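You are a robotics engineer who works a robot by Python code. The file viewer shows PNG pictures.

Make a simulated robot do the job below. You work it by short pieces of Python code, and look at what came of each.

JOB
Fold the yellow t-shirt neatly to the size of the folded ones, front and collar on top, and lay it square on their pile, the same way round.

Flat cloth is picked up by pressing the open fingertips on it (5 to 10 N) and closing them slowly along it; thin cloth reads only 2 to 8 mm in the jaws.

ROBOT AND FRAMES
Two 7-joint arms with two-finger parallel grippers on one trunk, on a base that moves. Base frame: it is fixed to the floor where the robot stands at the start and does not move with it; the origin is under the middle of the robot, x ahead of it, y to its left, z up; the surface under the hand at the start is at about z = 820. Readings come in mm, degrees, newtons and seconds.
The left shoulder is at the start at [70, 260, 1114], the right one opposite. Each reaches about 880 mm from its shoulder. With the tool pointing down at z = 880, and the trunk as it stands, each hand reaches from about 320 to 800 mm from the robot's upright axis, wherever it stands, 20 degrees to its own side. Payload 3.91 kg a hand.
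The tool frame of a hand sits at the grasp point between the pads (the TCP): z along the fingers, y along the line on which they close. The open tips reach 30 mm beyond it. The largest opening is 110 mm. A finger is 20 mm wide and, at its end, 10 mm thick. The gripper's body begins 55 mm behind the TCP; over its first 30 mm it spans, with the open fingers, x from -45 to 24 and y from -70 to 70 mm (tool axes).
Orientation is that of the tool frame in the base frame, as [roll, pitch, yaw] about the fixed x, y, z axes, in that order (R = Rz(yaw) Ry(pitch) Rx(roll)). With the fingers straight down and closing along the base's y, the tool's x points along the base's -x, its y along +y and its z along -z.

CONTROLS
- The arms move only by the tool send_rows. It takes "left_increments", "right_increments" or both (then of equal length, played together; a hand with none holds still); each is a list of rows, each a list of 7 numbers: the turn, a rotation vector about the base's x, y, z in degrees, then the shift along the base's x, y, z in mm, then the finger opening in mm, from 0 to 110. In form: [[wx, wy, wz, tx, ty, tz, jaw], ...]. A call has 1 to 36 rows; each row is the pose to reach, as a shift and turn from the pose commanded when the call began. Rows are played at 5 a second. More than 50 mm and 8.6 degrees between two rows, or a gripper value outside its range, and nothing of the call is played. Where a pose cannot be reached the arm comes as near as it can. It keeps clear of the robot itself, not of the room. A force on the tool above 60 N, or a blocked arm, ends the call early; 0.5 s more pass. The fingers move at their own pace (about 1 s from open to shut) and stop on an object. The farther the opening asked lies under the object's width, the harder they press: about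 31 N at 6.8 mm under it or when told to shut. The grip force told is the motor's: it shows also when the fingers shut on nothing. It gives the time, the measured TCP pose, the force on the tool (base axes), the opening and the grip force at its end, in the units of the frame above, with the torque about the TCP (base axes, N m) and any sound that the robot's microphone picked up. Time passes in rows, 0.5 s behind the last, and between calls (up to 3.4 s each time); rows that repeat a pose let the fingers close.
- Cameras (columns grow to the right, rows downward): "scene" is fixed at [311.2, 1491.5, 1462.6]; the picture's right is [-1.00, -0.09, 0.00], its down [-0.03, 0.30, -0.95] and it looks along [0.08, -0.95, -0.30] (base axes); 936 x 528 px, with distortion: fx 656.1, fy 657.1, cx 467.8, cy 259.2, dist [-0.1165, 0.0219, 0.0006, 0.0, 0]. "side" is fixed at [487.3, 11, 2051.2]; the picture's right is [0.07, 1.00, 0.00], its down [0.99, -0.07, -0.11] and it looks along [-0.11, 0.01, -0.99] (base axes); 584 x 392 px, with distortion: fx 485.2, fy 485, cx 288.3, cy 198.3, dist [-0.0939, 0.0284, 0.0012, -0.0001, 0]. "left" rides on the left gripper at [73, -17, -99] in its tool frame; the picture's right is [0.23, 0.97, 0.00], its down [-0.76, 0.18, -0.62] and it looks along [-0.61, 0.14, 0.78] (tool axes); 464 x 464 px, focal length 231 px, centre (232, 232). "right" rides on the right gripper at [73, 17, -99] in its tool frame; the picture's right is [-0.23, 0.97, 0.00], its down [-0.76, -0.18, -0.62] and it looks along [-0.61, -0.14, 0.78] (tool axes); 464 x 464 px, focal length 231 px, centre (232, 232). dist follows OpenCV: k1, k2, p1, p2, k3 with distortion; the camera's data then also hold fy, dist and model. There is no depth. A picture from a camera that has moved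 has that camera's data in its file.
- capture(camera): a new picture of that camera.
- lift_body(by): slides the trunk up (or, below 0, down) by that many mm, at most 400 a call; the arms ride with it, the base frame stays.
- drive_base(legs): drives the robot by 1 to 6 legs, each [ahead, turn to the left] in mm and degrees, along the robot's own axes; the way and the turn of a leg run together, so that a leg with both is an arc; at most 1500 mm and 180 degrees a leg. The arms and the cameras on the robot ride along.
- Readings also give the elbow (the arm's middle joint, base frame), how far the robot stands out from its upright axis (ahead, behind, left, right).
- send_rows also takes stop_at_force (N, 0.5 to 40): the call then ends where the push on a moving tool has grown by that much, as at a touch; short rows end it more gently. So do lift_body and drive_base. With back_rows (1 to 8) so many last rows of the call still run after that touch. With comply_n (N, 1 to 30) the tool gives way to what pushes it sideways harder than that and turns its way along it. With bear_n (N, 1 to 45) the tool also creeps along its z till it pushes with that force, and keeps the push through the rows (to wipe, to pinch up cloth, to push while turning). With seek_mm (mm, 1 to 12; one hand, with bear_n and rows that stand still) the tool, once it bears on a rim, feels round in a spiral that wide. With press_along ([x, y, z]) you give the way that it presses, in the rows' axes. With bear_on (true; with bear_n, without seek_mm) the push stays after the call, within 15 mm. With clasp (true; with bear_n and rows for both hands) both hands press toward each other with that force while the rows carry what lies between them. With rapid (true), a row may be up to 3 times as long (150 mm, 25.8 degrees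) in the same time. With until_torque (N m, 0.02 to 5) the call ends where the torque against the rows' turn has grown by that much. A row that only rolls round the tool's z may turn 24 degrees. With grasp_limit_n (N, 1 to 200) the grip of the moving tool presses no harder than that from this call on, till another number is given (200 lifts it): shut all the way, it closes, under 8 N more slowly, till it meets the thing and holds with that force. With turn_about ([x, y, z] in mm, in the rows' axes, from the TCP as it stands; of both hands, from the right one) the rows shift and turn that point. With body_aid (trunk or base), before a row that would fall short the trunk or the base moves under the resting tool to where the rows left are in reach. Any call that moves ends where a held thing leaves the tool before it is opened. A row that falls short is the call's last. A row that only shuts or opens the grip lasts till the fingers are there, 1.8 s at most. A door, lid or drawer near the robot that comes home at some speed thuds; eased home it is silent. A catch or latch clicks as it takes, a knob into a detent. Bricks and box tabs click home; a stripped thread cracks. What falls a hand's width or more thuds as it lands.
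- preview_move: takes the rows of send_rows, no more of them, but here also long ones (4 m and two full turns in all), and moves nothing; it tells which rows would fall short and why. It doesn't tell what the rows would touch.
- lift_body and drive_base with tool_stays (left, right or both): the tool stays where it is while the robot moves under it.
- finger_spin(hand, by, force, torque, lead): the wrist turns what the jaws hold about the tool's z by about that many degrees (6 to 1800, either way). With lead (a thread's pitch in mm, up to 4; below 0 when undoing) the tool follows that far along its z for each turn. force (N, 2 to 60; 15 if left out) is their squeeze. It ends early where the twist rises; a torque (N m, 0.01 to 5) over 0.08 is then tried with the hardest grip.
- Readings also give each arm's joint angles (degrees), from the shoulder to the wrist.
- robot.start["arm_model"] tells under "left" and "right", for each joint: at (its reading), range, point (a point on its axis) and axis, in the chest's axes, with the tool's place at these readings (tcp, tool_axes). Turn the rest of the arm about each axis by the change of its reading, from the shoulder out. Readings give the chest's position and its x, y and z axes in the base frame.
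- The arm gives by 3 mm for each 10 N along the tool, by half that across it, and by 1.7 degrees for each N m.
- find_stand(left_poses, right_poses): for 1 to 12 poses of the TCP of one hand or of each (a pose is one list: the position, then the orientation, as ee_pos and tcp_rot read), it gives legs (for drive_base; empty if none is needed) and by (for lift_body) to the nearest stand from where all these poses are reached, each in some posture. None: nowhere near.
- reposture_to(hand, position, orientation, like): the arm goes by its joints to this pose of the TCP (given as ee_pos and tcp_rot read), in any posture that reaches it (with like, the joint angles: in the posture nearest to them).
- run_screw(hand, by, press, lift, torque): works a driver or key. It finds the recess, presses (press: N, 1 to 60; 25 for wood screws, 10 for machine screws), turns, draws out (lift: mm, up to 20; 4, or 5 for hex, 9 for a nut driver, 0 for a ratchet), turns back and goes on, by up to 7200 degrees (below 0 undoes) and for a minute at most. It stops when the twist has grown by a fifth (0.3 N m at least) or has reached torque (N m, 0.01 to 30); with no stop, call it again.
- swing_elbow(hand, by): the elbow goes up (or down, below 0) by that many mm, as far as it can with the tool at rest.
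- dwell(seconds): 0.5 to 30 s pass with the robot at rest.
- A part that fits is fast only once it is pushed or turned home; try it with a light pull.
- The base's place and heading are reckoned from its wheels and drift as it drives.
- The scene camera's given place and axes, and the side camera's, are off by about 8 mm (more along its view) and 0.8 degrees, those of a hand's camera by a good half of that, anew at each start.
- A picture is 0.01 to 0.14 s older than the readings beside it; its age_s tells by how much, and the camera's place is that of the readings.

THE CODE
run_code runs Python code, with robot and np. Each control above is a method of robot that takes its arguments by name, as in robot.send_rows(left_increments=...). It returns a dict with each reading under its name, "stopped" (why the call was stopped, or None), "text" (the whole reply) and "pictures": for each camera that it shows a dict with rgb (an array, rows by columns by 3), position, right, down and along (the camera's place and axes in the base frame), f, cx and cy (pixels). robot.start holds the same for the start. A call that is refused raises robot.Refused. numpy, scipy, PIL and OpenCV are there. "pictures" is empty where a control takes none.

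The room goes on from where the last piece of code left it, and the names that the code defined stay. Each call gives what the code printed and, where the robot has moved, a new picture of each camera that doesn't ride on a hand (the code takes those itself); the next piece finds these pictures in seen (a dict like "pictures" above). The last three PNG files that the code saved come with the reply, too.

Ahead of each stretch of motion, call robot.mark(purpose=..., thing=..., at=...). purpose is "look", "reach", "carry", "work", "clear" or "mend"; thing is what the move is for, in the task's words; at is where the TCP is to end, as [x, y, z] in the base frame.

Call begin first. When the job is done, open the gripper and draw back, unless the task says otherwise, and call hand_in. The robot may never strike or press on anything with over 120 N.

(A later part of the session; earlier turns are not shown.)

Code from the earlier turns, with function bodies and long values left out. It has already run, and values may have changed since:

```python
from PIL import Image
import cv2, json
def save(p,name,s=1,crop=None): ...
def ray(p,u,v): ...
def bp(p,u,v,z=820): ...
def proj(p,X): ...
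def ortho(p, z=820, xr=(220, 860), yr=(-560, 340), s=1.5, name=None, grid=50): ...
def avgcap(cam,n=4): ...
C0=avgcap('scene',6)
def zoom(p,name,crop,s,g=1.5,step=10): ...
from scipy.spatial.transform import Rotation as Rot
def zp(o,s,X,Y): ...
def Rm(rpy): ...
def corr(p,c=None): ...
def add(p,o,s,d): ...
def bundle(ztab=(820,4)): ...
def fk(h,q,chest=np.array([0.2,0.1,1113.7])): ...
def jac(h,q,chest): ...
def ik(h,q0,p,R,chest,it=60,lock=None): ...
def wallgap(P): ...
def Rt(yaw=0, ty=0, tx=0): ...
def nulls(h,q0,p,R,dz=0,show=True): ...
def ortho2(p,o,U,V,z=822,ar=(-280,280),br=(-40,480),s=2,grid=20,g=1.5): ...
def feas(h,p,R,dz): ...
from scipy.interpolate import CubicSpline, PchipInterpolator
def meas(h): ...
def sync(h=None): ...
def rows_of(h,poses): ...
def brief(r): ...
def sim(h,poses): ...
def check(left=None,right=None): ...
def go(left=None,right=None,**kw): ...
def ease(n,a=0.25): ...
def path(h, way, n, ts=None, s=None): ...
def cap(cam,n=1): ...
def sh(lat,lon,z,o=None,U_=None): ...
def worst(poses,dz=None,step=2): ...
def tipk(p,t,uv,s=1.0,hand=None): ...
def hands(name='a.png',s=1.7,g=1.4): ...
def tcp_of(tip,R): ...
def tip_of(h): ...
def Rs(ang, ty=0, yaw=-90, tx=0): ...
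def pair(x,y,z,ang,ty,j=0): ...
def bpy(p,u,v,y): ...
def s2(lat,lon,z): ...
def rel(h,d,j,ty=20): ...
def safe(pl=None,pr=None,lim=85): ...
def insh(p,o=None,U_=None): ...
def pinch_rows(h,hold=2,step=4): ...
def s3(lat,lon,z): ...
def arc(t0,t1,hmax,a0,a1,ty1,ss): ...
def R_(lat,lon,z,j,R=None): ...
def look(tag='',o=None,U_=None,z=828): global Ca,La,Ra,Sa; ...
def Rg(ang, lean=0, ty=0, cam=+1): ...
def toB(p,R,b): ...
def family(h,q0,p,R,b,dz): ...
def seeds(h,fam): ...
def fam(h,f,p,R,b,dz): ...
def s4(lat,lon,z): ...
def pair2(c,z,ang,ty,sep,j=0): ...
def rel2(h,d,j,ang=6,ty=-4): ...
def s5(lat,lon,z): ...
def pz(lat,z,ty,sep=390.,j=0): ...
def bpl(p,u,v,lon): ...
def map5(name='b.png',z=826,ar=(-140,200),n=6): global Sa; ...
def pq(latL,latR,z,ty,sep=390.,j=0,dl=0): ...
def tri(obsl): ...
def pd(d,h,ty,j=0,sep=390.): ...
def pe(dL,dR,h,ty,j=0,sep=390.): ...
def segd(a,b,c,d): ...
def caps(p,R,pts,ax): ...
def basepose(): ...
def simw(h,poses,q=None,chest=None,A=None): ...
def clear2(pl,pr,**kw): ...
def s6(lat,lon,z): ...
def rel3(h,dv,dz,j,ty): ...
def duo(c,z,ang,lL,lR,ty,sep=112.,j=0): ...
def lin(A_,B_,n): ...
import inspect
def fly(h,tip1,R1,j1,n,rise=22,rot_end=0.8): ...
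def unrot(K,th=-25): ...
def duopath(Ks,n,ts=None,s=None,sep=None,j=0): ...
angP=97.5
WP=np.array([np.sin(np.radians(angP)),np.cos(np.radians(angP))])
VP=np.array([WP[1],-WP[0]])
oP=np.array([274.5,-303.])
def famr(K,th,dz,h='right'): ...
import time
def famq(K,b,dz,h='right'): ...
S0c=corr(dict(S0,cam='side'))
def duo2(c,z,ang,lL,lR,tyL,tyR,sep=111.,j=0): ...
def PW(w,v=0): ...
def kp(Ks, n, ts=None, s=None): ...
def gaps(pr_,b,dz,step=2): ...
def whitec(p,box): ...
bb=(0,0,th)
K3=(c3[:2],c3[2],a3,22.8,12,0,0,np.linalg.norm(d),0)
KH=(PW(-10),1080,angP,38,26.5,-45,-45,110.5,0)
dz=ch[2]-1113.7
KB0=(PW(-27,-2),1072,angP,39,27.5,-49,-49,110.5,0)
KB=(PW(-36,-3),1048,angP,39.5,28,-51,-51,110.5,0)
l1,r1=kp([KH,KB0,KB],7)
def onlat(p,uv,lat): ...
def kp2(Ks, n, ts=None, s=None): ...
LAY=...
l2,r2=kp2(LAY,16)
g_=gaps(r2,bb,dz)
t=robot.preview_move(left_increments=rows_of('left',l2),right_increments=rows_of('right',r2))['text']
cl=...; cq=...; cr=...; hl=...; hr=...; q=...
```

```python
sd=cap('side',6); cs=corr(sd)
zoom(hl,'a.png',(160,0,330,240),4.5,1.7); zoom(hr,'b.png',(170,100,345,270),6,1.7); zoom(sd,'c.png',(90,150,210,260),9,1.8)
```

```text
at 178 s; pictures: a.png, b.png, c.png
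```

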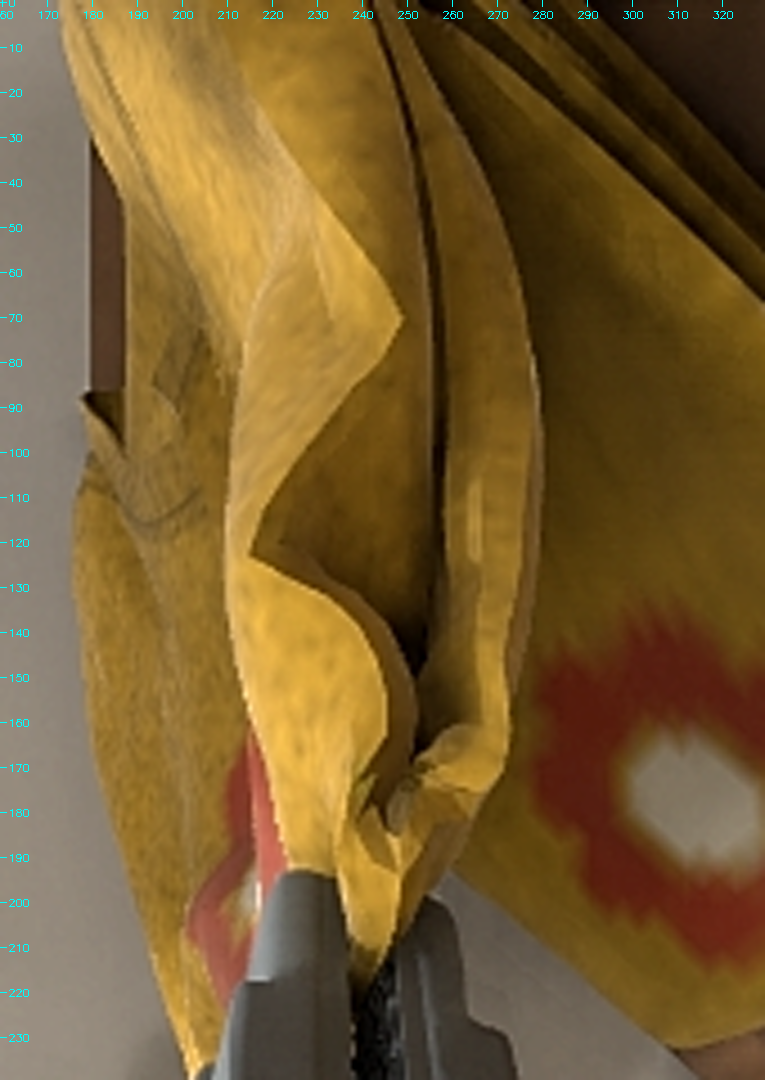

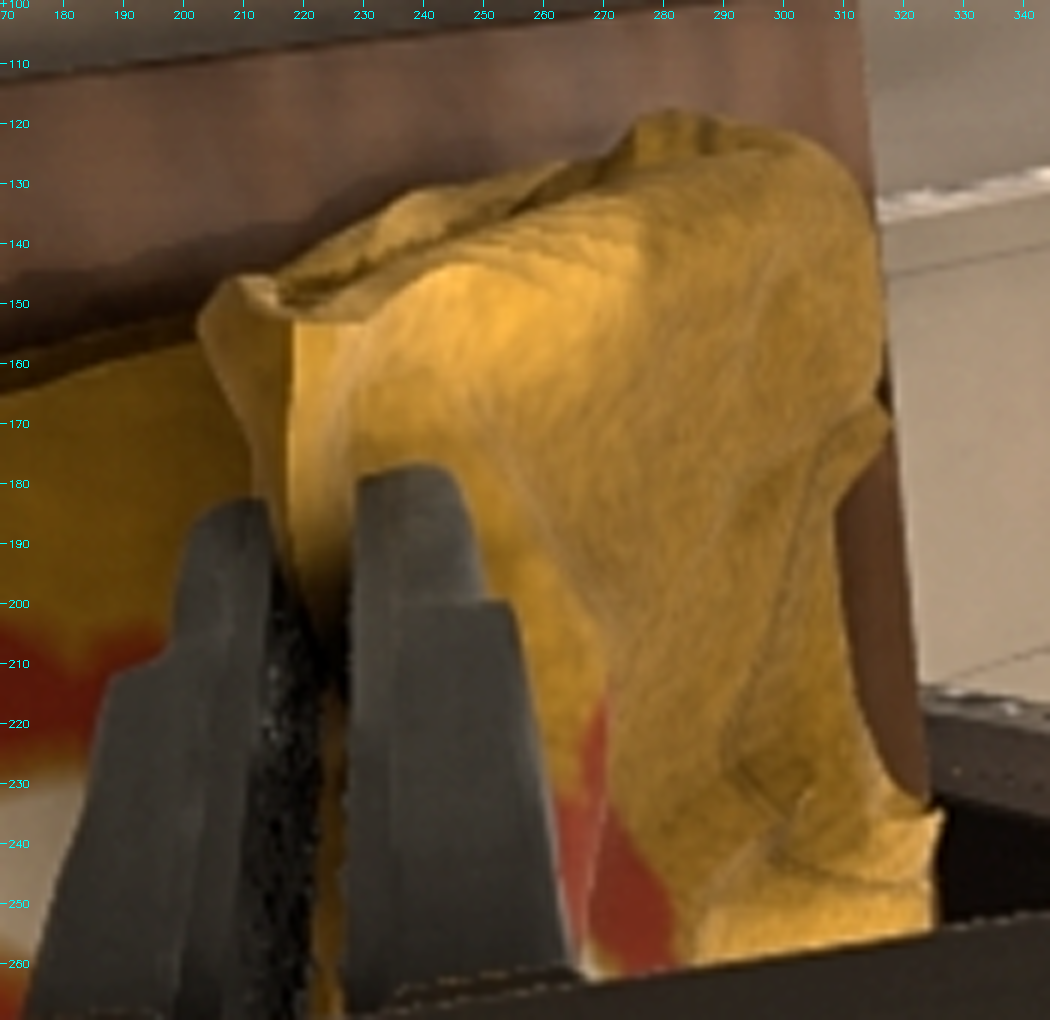

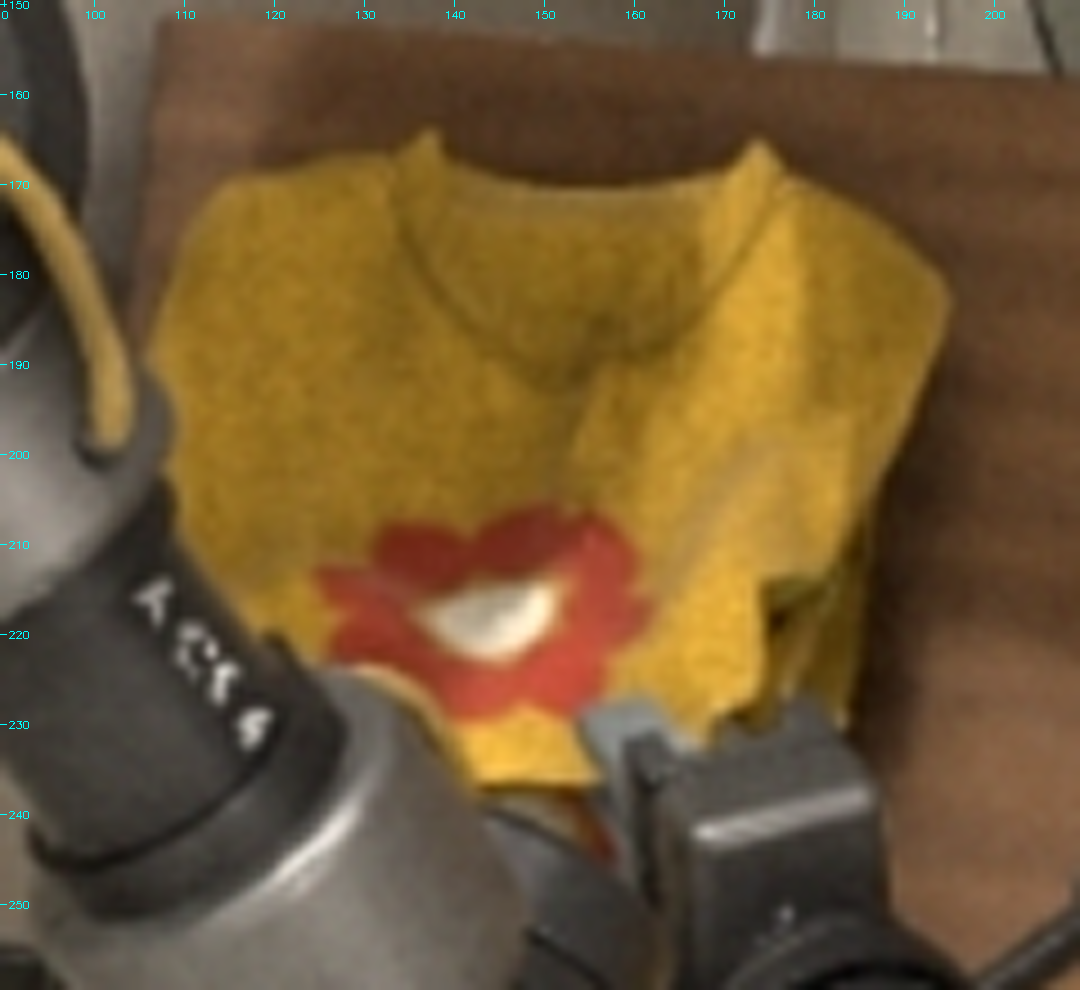

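```python
LAY2=[LAY[-1],(PW(168,0),946,angP,32,20.8,-32.5,-23,111.3,0,0),(PW(190,0),916,angP,30.7,19.4,-31,-20,111.6,0,0),(PW(204,0),884,angP,29.5,18,-29,-17.7,112,0,0)]
l2,r2=kp2(LAY2,10)
clear2(l2,r2); g_=gaps(r2,bb,dz); print(g_)
t=robot.preview_move(left_increments=rows_of('left',l2),right_increments=rows_of('right',r2))['text']; print(t)
def lookP(z=868):
    global hl,hr,q,sd,cl,cr,cq,cs
    hl=cap('left',4); hr=cap('right',4); q=cap('scene',6); sd=cap('side',6); cl,cr,cq,cs=corr(hl),corr(hr),corr(q),corr(sd)
    im=np.hstack([cv2.resize(p['rgb'],None,fx=1.7,fy=1.7,interpolation=cv2.INTER_CUBIC) for p in(hl,hr)]); Image.fromarray(np.clip(im*1.6,0,255).astype(np.uint8)).save('b.png')
    zoom(q,'c.png',(435,215,565,300),8,1.9)
    Image.fromarray(ortho2(cs,oP,WP,VP,z=z,ar=(-150,150),br=(-70,290),s=2.8,g=1.8)).save('a.png')
if t.startswith('every') and min(x[0] for x in g_ if x)>110:
    r=go(l2,r2); lookP()
```

```text
arm-arm (17, 0, 'j6', 'j5') wall (46, 9, 'cam') ik 0 0 
 qL [  85.    4. -112.   61.  -41.   37.   93.] qR [  96.  -12. -147.   52.  -72.   39.   41.]
[(127, 4), (131, 4), (133, 4), (135, 4), (137, 5), (138, 5)]
every row is in reach
t 180.4 stopped: None
  left [498.2, -261.4, 906.6] [-147.6, 25.8, 98.0] F [-0.8, 0.5, 0.0] open 4.7 g 30.9 q [  84.    4. -110.   61.  -42.   36.   92.] elb [511.0, 65.0, 1201.0]
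  right [478.5, -377.7, 911.6] [161.6, -17.0, -91.6] F [-0.1, 0.1, 0.1] open 6.2 g 10.2 q [  96.  -12. -147.   54.  -71.   39.   42.] elb [339.0, -324.0, 1264.0]
  gap 141 chest [0.1, 0.0, 1250.4] out [680.0, 280.0, 340.0, 330.0]
   left joints allow a turn about the tool's z of : [190.0, -110.0]
   right joints allow a turn about the tool's z of : [140.0, -210.0]
at 181 s; pictures: scene, side, b.png, c.png, a.png
```

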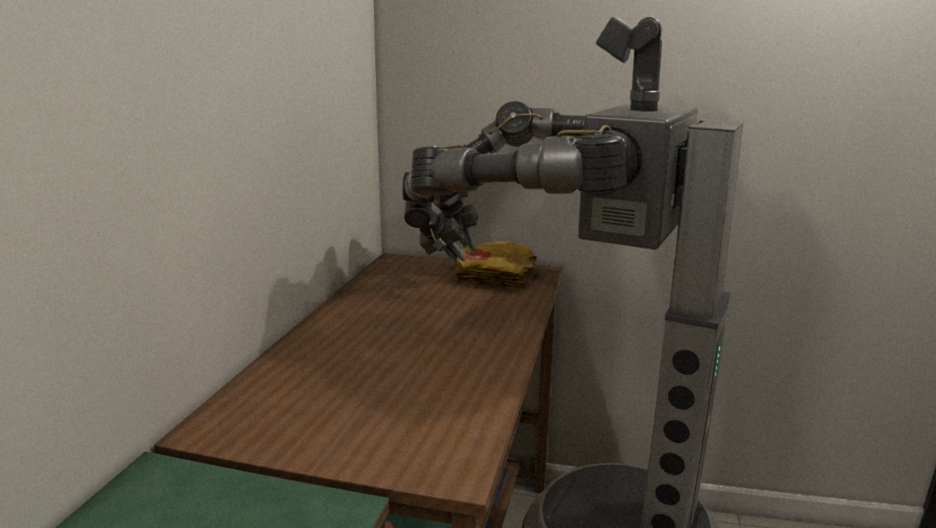

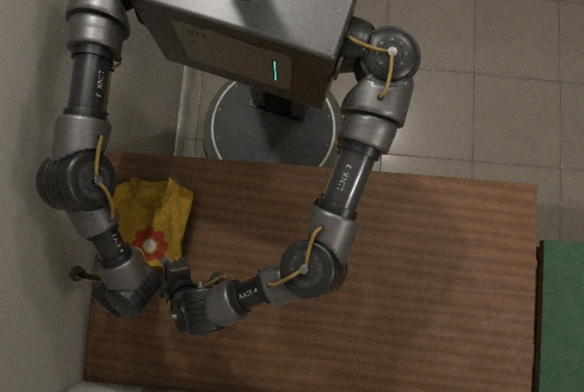

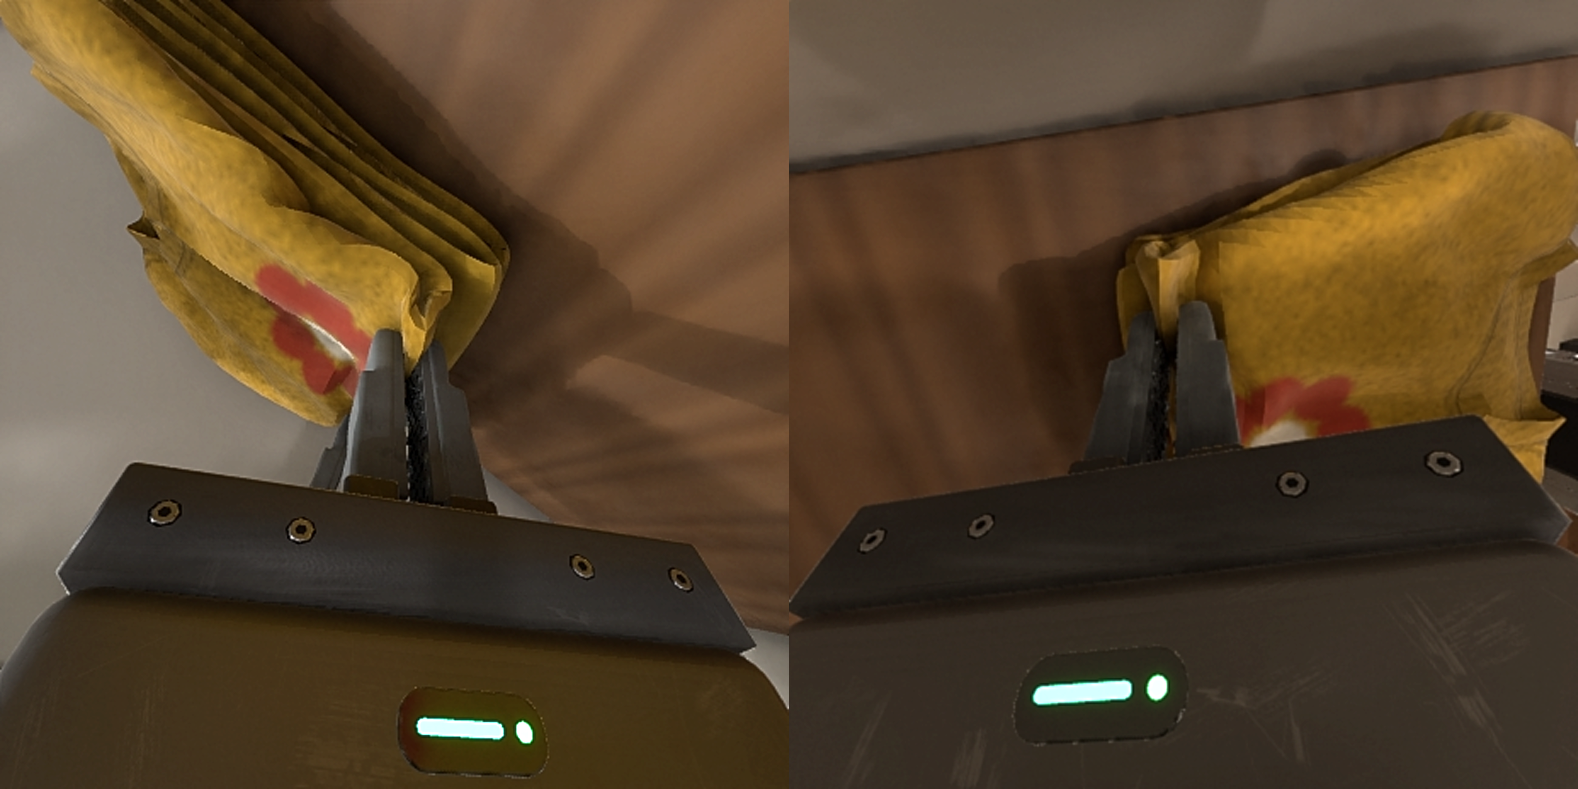

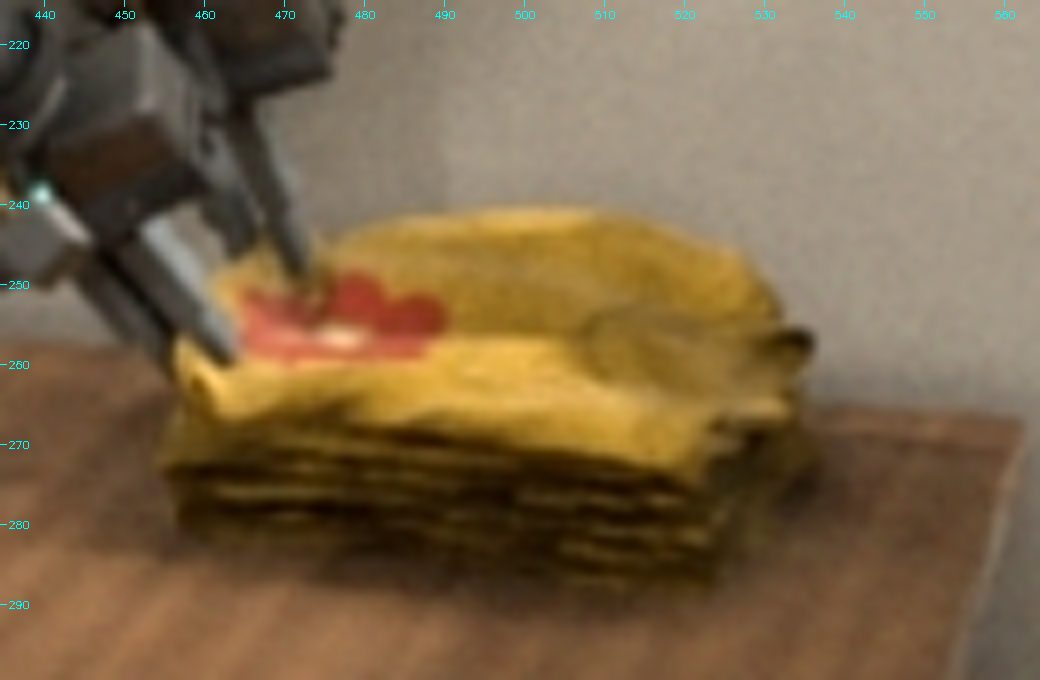

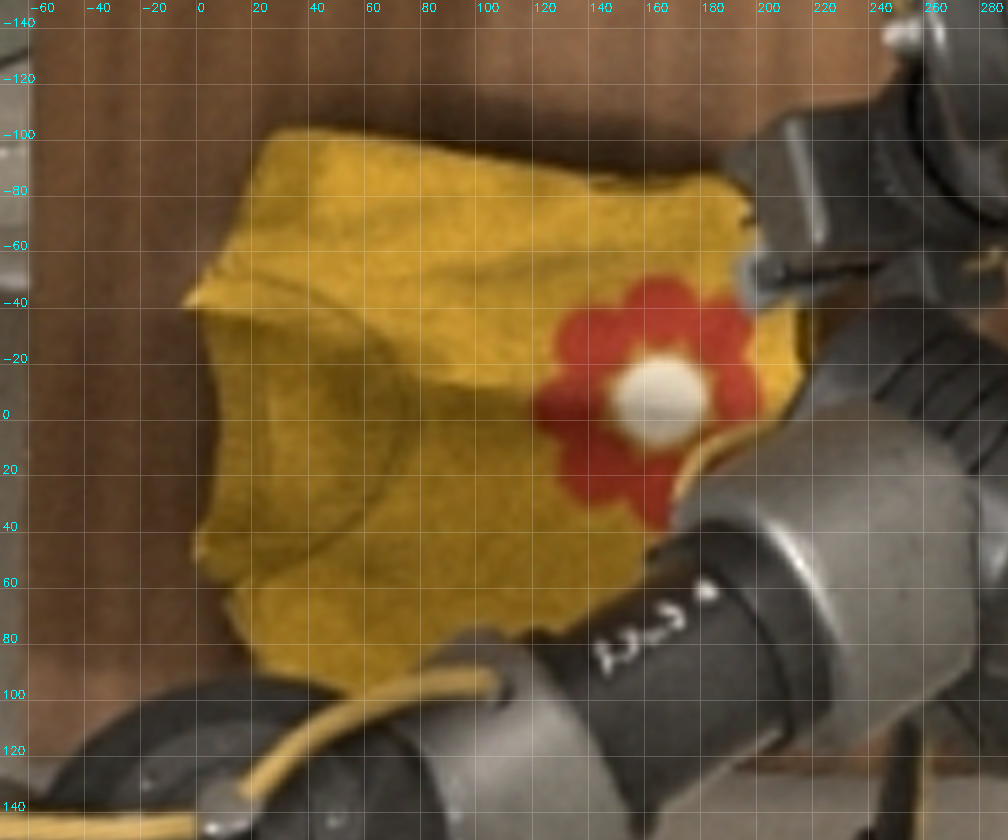

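```python
for uv in((475,245),(485,242),(500,240.5),(510,241),(520,243.5),(528,247),(532,252)):
    print(uv,[tuple(onlat(cq,uv,l)[1:]) for l in(60,80,95)])
print('left',[tuple(onlat(cq,uv,-100)[1:]) for uv in((521,275),(510,272),(500,270))],[tuple(onlat(cq,uv,-60)[1:]) for uv in((490,256.5),(505,257))])
x,e=tri([(cq,(477,256.5)),(cs,whitec(sd,(135,232,165,260)))]); print('flower',insh(x,oP,WP),e)
zoom(hl,'a.png',(0,0,310,260),3.6,1.7); zoom(hr,'b.png',(190,50,464,290),4,1.7); zoom(sd,'c.png',(95,165,205,280),9,1.9)
```

```text
(475, 245) [(np.float64(186.2), np.float64(893.0)), (np.float64(190.4), np.float64(886.9)), (np.float64(193.5), np.float64(882.2))]
(485, 242) [(np.float64(155.8), np.float64(904.4)), (np.float64(159.7), np.float64(898.4)), (np.float64(162.6), np.float64(893.9))]
(500, 240.5) [(np.float64(110.6), np.float64(912.1)), (np.float64(114.0), np.float64(906.2)), (np.float64(116.5), np.float64(901.7))]
(510, 241) [(np.float64(80.7), np.float64(912.6)), (np.float64(83.7), np.float64(906.7)), (np.float64(86.0), np.float64(902.2))]
(520, 243.5) [(np.float64(50.7), np.float64(907.0)), (np.float64(53.4), np.float64(901.0)), (np.float64(55.5), np.float64(896.4))]
(528, 247) [(np.float64(26.7), np.float64(897.9)), (np.float64(29.1), np.float64(891.8)), (np.float64(31.0), np.float64(887.2))]
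(532, 252) [(np.float64(14.4), np.float64(883.4)), (np.float64(16.7), np.float64(877.1)), (np.float64(18.4), np.float64(872.4))]
left [(np.float64(23.8), np.float64(865.9)), (np.float64(54.4), np.float64(872.1)), (np.float64(82.2), np.float64(875.8))] [(np.float64(118.0), np.float64(899.5)), (np.float64(75.5), np.float64(901.1))]
flower [-12.5 165.7 881.1] [0.8, 0.8]
at 181 s; pictures: a.png, b.png, c.png
```

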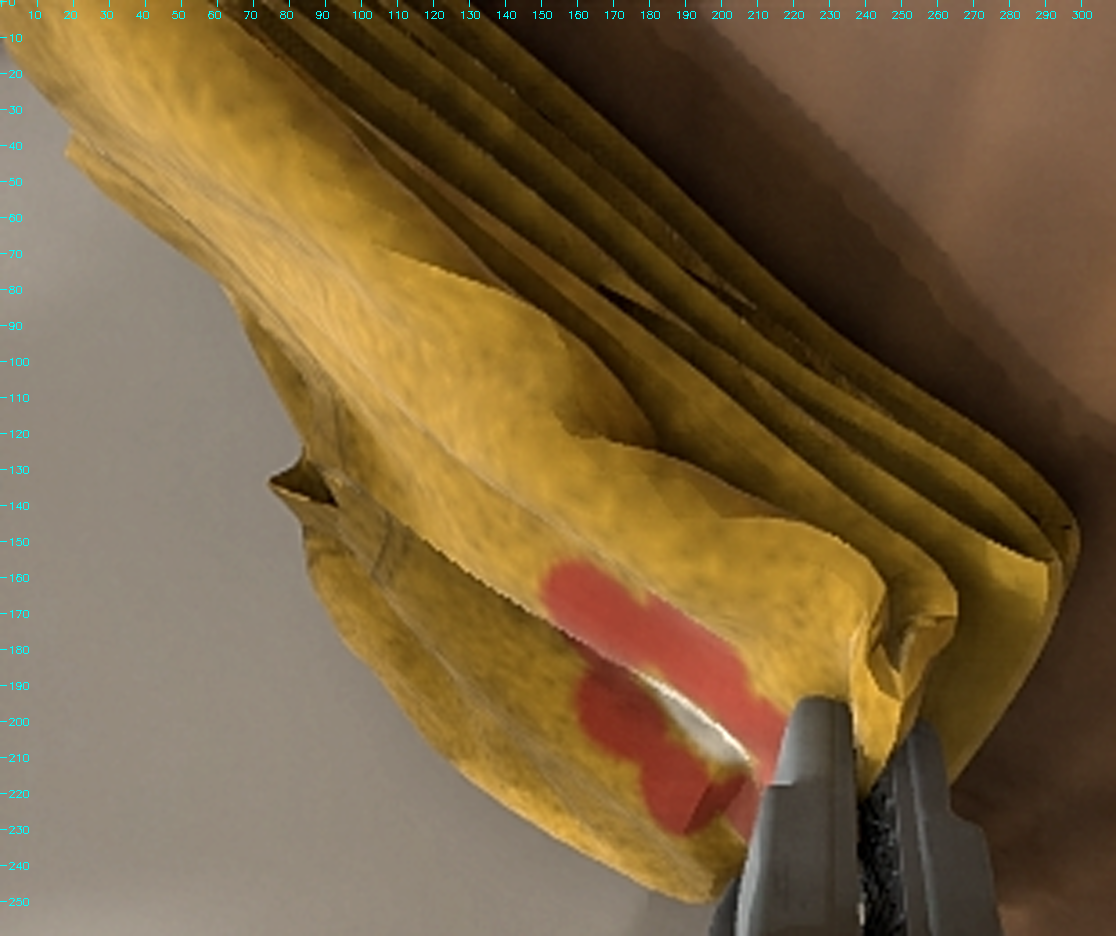

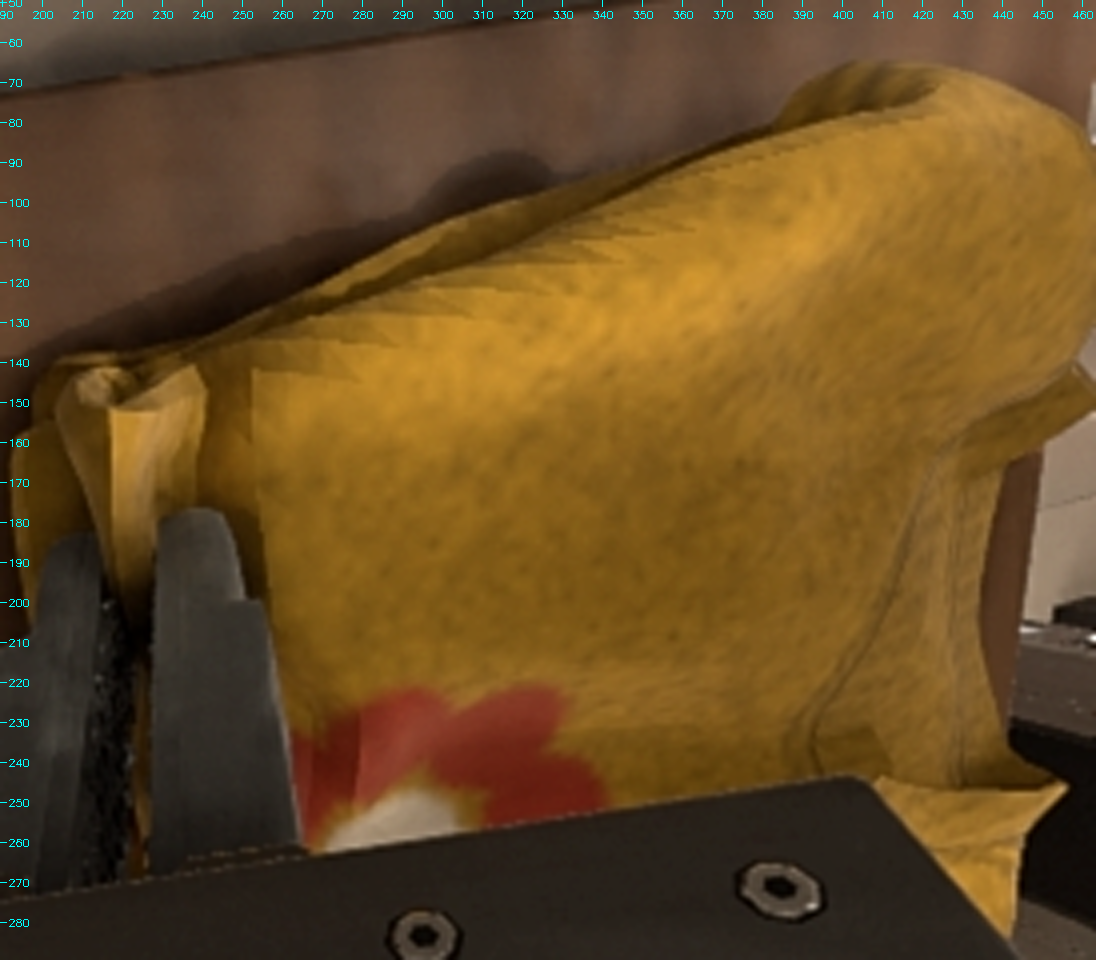

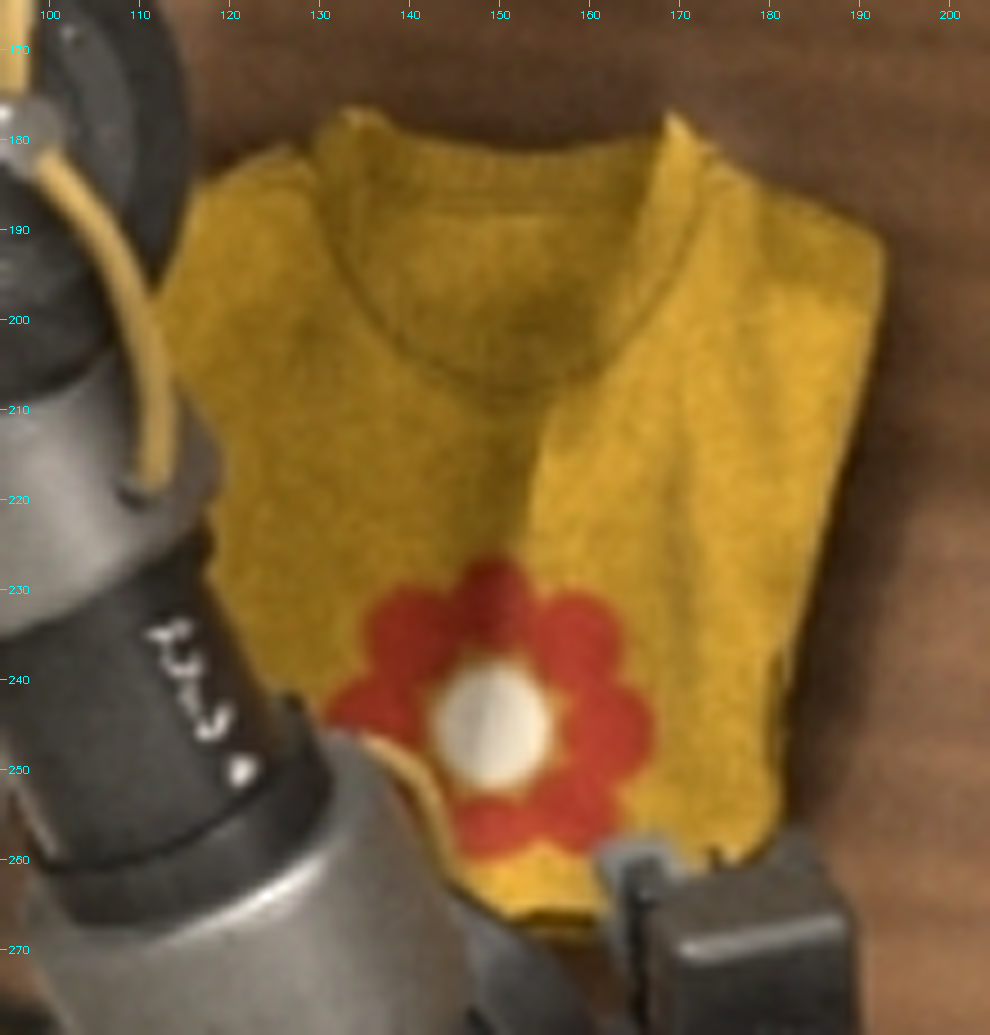

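```python
for z in(862,872,885,900):
    print(z,[tuple(insh(bp(cr,*uv,z=z),oP,WP)[:2]) for uv in((410,65),(440,72),(385,82),(330,97),(300,105),(215,138))])
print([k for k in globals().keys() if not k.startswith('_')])
ortho(S0c,822,(180,820),(-260,520),1.6,'a.png',50)
zoom(C0,'b.png',(250,230,600,420),3.5,1.6)
```

```text
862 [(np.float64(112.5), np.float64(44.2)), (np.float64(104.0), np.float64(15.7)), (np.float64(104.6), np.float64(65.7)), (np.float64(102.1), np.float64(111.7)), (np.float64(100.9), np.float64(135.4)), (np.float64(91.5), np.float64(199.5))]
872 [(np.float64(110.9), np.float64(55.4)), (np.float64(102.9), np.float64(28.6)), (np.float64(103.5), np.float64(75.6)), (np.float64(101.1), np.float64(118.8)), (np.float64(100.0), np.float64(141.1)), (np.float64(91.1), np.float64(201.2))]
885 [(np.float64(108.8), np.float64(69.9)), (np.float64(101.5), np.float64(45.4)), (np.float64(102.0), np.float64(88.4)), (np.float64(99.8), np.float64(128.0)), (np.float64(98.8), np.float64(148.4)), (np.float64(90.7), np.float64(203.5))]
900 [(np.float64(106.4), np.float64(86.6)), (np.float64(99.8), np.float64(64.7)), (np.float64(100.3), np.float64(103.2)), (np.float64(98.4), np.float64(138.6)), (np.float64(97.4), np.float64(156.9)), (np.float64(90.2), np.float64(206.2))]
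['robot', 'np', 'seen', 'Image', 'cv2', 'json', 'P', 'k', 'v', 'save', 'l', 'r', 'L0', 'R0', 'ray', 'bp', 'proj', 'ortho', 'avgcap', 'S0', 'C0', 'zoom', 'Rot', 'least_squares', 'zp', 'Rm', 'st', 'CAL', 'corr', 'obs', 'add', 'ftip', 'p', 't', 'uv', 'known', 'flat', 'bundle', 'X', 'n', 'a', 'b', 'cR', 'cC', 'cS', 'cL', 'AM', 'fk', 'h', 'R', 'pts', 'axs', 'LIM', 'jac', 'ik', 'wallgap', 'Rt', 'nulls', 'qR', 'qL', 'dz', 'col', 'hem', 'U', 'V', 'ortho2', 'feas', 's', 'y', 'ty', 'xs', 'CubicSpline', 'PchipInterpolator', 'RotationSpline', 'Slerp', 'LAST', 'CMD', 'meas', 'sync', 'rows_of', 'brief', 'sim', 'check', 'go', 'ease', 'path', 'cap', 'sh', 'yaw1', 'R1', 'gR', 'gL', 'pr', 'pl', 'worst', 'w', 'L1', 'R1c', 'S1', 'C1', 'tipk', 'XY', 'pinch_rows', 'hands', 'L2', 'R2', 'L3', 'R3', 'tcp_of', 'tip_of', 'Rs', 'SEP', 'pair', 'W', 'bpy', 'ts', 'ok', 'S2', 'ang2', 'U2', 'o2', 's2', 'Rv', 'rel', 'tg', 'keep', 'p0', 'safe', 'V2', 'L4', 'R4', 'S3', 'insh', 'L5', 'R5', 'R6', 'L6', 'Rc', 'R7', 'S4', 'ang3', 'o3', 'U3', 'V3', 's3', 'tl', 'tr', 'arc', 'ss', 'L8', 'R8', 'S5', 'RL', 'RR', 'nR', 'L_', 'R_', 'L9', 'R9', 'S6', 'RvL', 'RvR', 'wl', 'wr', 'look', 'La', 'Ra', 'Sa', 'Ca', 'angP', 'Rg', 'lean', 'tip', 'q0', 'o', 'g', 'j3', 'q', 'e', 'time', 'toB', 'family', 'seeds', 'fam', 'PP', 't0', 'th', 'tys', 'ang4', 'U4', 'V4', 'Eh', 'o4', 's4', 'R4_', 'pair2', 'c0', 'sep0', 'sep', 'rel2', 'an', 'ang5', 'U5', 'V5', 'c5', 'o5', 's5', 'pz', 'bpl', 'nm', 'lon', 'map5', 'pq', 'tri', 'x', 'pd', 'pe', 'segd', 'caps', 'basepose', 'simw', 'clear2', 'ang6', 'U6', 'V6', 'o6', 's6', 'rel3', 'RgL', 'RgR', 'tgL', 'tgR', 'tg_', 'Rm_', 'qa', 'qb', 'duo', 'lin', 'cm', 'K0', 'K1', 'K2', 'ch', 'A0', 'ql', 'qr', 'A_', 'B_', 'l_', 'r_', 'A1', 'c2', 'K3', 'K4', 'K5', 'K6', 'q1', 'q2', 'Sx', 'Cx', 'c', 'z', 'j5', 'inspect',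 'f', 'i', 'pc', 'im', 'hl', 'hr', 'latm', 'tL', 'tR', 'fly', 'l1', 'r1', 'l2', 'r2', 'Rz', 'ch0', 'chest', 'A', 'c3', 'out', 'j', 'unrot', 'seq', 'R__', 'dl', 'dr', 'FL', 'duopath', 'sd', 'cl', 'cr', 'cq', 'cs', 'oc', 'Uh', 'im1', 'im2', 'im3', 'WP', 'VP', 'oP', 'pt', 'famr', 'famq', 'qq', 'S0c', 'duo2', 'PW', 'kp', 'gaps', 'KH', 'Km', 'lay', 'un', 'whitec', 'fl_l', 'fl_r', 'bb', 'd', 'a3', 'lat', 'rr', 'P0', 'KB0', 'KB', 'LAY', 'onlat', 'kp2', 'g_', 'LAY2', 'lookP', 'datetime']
at 181 s; pictures: a.png, b.png
```

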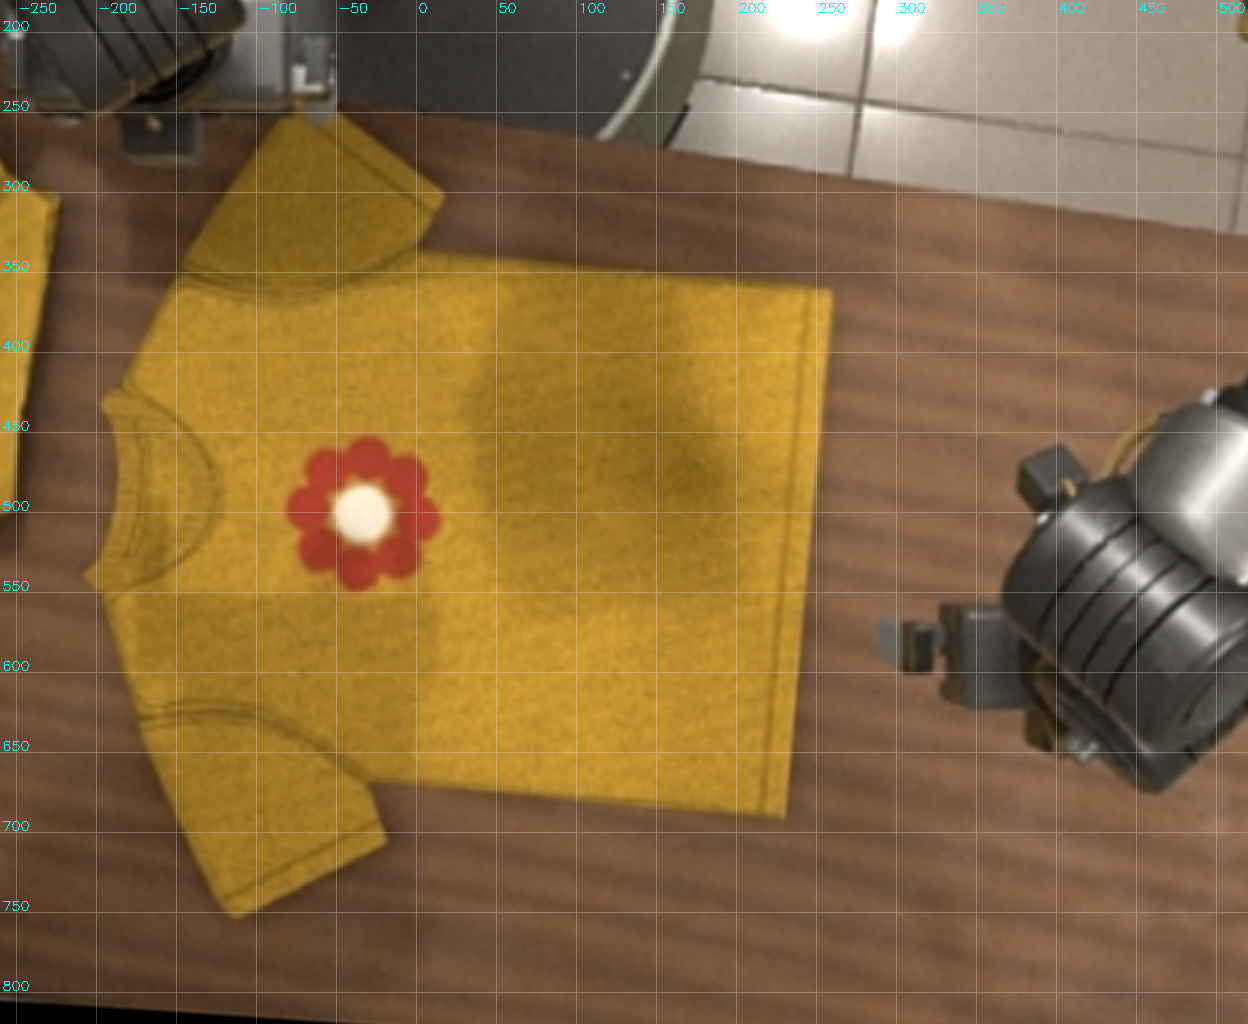

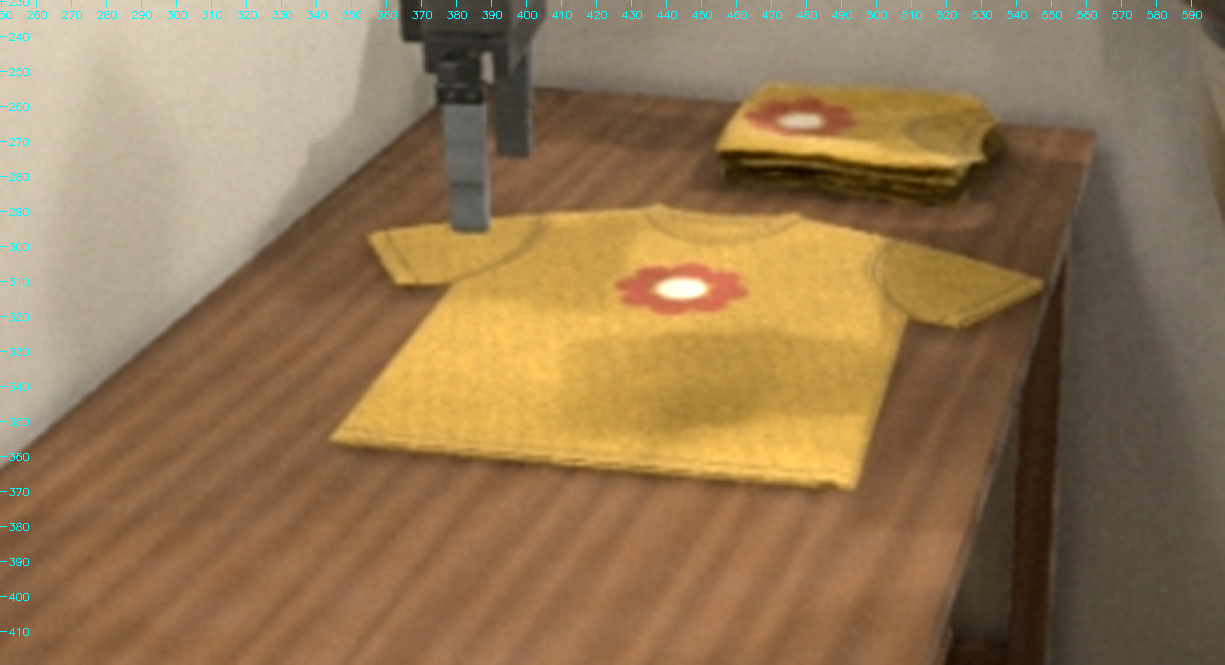

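```python
def pose_pair(w,z,lL,lR,ty,half=62,camR=1,camL=-1):
    t=np.r_[PW(w),z]; v=np.r_[VP,0]
    RL_=Rg(angP,lL,ty,camL); RR_=Rg(angP,lR,ty,camR)
    return (tcp_of(t-half*v,RL_),RL_),(tcp_of(t+half*v,RR_),RR_)
def fq(h,pR,b,dz,f='up'):
    o=fam(h,f,pR[0],pR[1],b,dz)
    if not o: return None
    return (round(min(wallgap(pt[3]) for _,pt in o)),len(o)) if h=='right' else len(o)
t0=time.time()
for b in((-150,60,-23),(-250,100,-23),(-330,140,-23),(-150,150,-35),(-100,200,-45),(-200,200,-35),(-60,120,-40)):
    for nm,(w,z,tys) in dict(end=(40,878,(0,15,30)),start=(235,1045,(0,15,30))).items():
        for lean in(8,20):
            print(b,nm,lean,[(ty,fq('right',pose_pair(w,z,lean+10,lean,ty)[1],b,136),fq('left',pose_pair(w,z,lean+10,lean,ty)[0],b,136)) for ty in tys])
print(time.time()-t0)
```

```text
(-150, 60, -23) end 8 [(0, (-5, 15), 28), (15, (-52, 18), 27), (30, (-83, 21), 24)]
(-150, 60, -23) end 20 [(0, (43, 12), 33), (15, (1, 13), 36), (30, (-25, 14), 67)]
(-150, 60, -23) start 8 [(0, None, None), (15, (154, 5), 15), (30, (34, 91), 69)]
(-150, 60, -23) start 20 [(0, None, 15), (15, None, 60), (30, (74, 92), 61)]
(-250, 100, -23) end 8 [(0, (142, 14), 11), (15, (31, 26), 57), (30, (-24, 83), 59)]
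(-250, 100, -23) end 20 [(0, (186, 9), 55), (15, (68, 22), 53), (30, (15, 86), 53)]
(-250, 100, -23) start 8 [(0, None, None), (15, None, None), (30, None, None)]
(-250, 100, -23) start 20 [(0, None, None), (15, None, None), (30, None, None)]
(-330, 140, -23) end 8 [(0, None, None), (15, None, None), (30, (65, 74), None)]
(-330, 140, -23) end 20 [(0, None, None), (15, None, 2), (30, (91, 74), 47)]
(-330, 140, -23) start 8 [(0, None, None), (15, None, None), (30, None, None)]
(-330, 140, -23) start 20 [(0, None, None), (15, None, None), (30, None, None)]
(-150, 150, -35) end 8 [(0, (131, 19), 32), (15, (40, 24), 31), (30, (-6, 36), 79)]
(-150, 150, -35) end 20 [(0, (151, 15), 38), (15, (69, 20), 72), (30, (24, 84), 66)]
(-150, 150, -35) start 8 [(0, None, None), (15, None, 10), (30, None, 72)]
(-150, 150, -35) start 20 [(0, None, 12), (15, None, 78), (30, None, 70)]
(-100, 200, -45) end 8 [(0, (198, 13), 28), (15, (95, 32), 25), (30, (46, 79), 21)]
(-100, 200, -45) end 20 [(0, (184, 84), 35), (15, (112, 28), 81), (30, (65, 76), 75)]
(-100, 200, -45) start 8 [(0, None, 9), (15, None, 95), (30, None, 88)]
(-100, 200, -45) start 20 [(0, None, 98), (15, None, 94), (30, None, 84)]
(-200, 200, -35) end 8 [(0, None, 14), (15, (138, 79), 61), (30, (61, 75), 61)]
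(-200, 200, -35) end 20 [(0, None, 57), (15, (147, 79), 57), (30, (83, 74), 56)]
(-200, 200, -35) start 8 [(0, None, None), (15, None, None), (30, None, None)]
(-200, 200, -35) start 20 [(0, None, None), (15, None, None), (30, None, 11)]
(-60, 120, -40) end 8 [(0, (38, 16), 24), (15, (-13, 20), 20), (30, (-46, 26), 11)]
(-60, 120, -40) end 20 [(0, (73, 12), 29), (15, (21, 16), 26), (30, (-11, 18), 19)]
(-60, 120, -40) start 8 [(0, None, 23), (15, None, 22), (30, (81, 83), 20)]
(-60, 120, -40) start 20 [(0, None, 28), (15, None, 27), (30, (107, 80), 27)]
28.81458067893982
at 181 s; pictures: none, as the robot has not moved
```

```python
import linecache
ch,A=basepose(); dz=ch[2]-1113.7
K3b=(K3[0],1098,K3[2],23,11,0,0,111,0,0)
UP=[LAY2[-1],(PW(180,0),925,angP,31.3,20,-31.5,-21.5,111.3,0,0),(PW(138,0),970,angP,33.5,22,-34,-27,111,0,0),(PW(95,0),1020,angP,35.5,24,-37,-32,110.5,0,0),(PW(82,-8),1075,96,35.5,23.5,-35,-32,110.5,0,0),(PW(115,-45),1098,90,33,20,-28,-24,110.5,0,0),K3b]
pl,pr=kp2(UP,28,s=ease(28,.15))
clear2(pl,pr); g_=gaps(pr,bb,dz); print(g_)
print(robot.preview_move(left_increments=rows_of('left',pl),right_increments=rows_of('right',pr))['text'])
print(max(np.linalg.norm(a[0]-b[0]) for a,b in zip(pr,pr[1:])),max(np.degrees(Rot.from_matrix(a[1]@b[1].T).magnitude()) for a,b in zip(pl,pl[1:])))
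for k in('code37','code38'): pass
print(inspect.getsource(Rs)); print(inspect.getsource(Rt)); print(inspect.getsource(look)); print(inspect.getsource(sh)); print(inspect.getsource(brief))
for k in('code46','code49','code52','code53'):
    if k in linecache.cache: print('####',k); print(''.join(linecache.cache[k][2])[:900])
```

```text
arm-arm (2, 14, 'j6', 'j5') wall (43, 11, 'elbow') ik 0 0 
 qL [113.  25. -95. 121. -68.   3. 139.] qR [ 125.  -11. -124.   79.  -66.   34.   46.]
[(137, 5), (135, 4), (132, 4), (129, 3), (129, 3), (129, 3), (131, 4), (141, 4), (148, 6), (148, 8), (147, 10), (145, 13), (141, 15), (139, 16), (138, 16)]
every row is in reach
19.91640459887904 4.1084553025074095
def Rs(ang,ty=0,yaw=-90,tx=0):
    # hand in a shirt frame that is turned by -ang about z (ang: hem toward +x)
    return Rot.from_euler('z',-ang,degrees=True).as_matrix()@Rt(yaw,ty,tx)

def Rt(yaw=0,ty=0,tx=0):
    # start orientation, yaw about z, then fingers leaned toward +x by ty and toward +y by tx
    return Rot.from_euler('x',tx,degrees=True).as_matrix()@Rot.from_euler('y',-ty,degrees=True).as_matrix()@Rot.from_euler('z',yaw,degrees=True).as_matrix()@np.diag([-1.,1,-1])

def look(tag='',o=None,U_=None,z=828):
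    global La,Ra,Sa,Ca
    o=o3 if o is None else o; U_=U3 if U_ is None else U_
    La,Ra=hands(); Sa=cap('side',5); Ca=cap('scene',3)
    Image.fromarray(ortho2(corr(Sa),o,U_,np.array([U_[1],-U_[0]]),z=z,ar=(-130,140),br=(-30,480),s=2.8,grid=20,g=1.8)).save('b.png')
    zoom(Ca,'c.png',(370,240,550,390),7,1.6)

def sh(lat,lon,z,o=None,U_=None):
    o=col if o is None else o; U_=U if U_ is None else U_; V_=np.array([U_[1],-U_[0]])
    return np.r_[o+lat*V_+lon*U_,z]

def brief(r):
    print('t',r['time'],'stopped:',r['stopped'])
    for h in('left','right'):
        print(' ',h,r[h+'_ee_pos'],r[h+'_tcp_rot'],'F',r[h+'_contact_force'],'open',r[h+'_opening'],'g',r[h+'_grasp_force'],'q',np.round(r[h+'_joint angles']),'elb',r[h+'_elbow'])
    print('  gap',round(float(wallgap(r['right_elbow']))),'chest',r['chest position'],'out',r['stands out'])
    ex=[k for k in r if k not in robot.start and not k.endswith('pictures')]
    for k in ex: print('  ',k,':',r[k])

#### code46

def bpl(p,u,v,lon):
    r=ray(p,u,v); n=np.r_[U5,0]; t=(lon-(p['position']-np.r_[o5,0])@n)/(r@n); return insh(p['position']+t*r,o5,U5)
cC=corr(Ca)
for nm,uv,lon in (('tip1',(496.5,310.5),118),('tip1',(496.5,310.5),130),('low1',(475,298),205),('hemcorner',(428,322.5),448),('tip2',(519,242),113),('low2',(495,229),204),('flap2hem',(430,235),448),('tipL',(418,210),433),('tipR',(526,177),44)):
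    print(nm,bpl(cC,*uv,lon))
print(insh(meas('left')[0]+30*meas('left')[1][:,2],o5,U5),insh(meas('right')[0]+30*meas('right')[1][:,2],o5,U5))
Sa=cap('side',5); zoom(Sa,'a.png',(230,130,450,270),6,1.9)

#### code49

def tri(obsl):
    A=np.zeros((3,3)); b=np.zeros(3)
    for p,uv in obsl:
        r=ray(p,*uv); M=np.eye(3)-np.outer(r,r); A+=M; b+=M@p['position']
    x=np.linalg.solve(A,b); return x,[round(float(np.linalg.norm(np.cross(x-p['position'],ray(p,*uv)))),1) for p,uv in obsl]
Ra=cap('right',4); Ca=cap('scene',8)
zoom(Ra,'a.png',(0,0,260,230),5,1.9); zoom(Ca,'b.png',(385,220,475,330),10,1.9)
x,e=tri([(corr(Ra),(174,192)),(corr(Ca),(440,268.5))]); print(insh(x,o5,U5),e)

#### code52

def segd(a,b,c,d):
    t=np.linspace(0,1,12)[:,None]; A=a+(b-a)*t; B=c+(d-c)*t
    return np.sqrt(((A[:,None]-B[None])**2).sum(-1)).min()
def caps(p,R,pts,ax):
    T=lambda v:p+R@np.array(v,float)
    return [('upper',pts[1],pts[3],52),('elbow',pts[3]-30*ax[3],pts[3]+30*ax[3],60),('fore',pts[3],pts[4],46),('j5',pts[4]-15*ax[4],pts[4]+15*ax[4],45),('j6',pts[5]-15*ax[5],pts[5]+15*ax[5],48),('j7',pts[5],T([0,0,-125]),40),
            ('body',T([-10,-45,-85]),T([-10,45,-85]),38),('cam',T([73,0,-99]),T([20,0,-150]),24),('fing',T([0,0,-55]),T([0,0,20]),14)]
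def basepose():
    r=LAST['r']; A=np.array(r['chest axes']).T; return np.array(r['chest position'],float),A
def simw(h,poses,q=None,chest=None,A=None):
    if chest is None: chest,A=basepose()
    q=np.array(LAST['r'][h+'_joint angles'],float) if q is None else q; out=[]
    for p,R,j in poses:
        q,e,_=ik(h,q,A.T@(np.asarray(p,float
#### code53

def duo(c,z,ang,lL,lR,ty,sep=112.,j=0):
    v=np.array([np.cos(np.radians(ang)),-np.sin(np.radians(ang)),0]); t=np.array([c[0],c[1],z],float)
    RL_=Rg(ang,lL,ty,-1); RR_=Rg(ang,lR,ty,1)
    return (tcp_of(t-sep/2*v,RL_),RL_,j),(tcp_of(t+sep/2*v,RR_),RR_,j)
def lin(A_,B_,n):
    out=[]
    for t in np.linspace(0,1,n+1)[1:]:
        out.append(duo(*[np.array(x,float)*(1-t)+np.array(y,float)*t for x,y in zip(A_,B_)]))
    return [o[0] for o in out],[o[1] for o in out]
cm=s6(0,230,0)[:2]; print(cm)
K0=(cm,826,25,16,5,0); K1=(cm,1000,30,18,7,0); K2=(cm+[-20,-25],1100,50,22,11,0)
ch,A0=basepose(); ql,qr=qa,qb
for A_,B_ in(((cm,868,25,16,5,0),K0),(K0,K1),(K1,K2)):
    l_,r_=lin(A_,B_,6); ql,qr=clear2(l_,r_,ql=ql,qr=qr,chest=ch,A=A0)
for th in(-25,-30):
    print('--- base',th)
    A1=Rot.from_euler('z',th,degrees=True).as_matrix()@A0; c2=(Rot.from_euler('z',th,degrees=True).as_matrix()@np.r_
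at 181 s; pictures: scene, side
```

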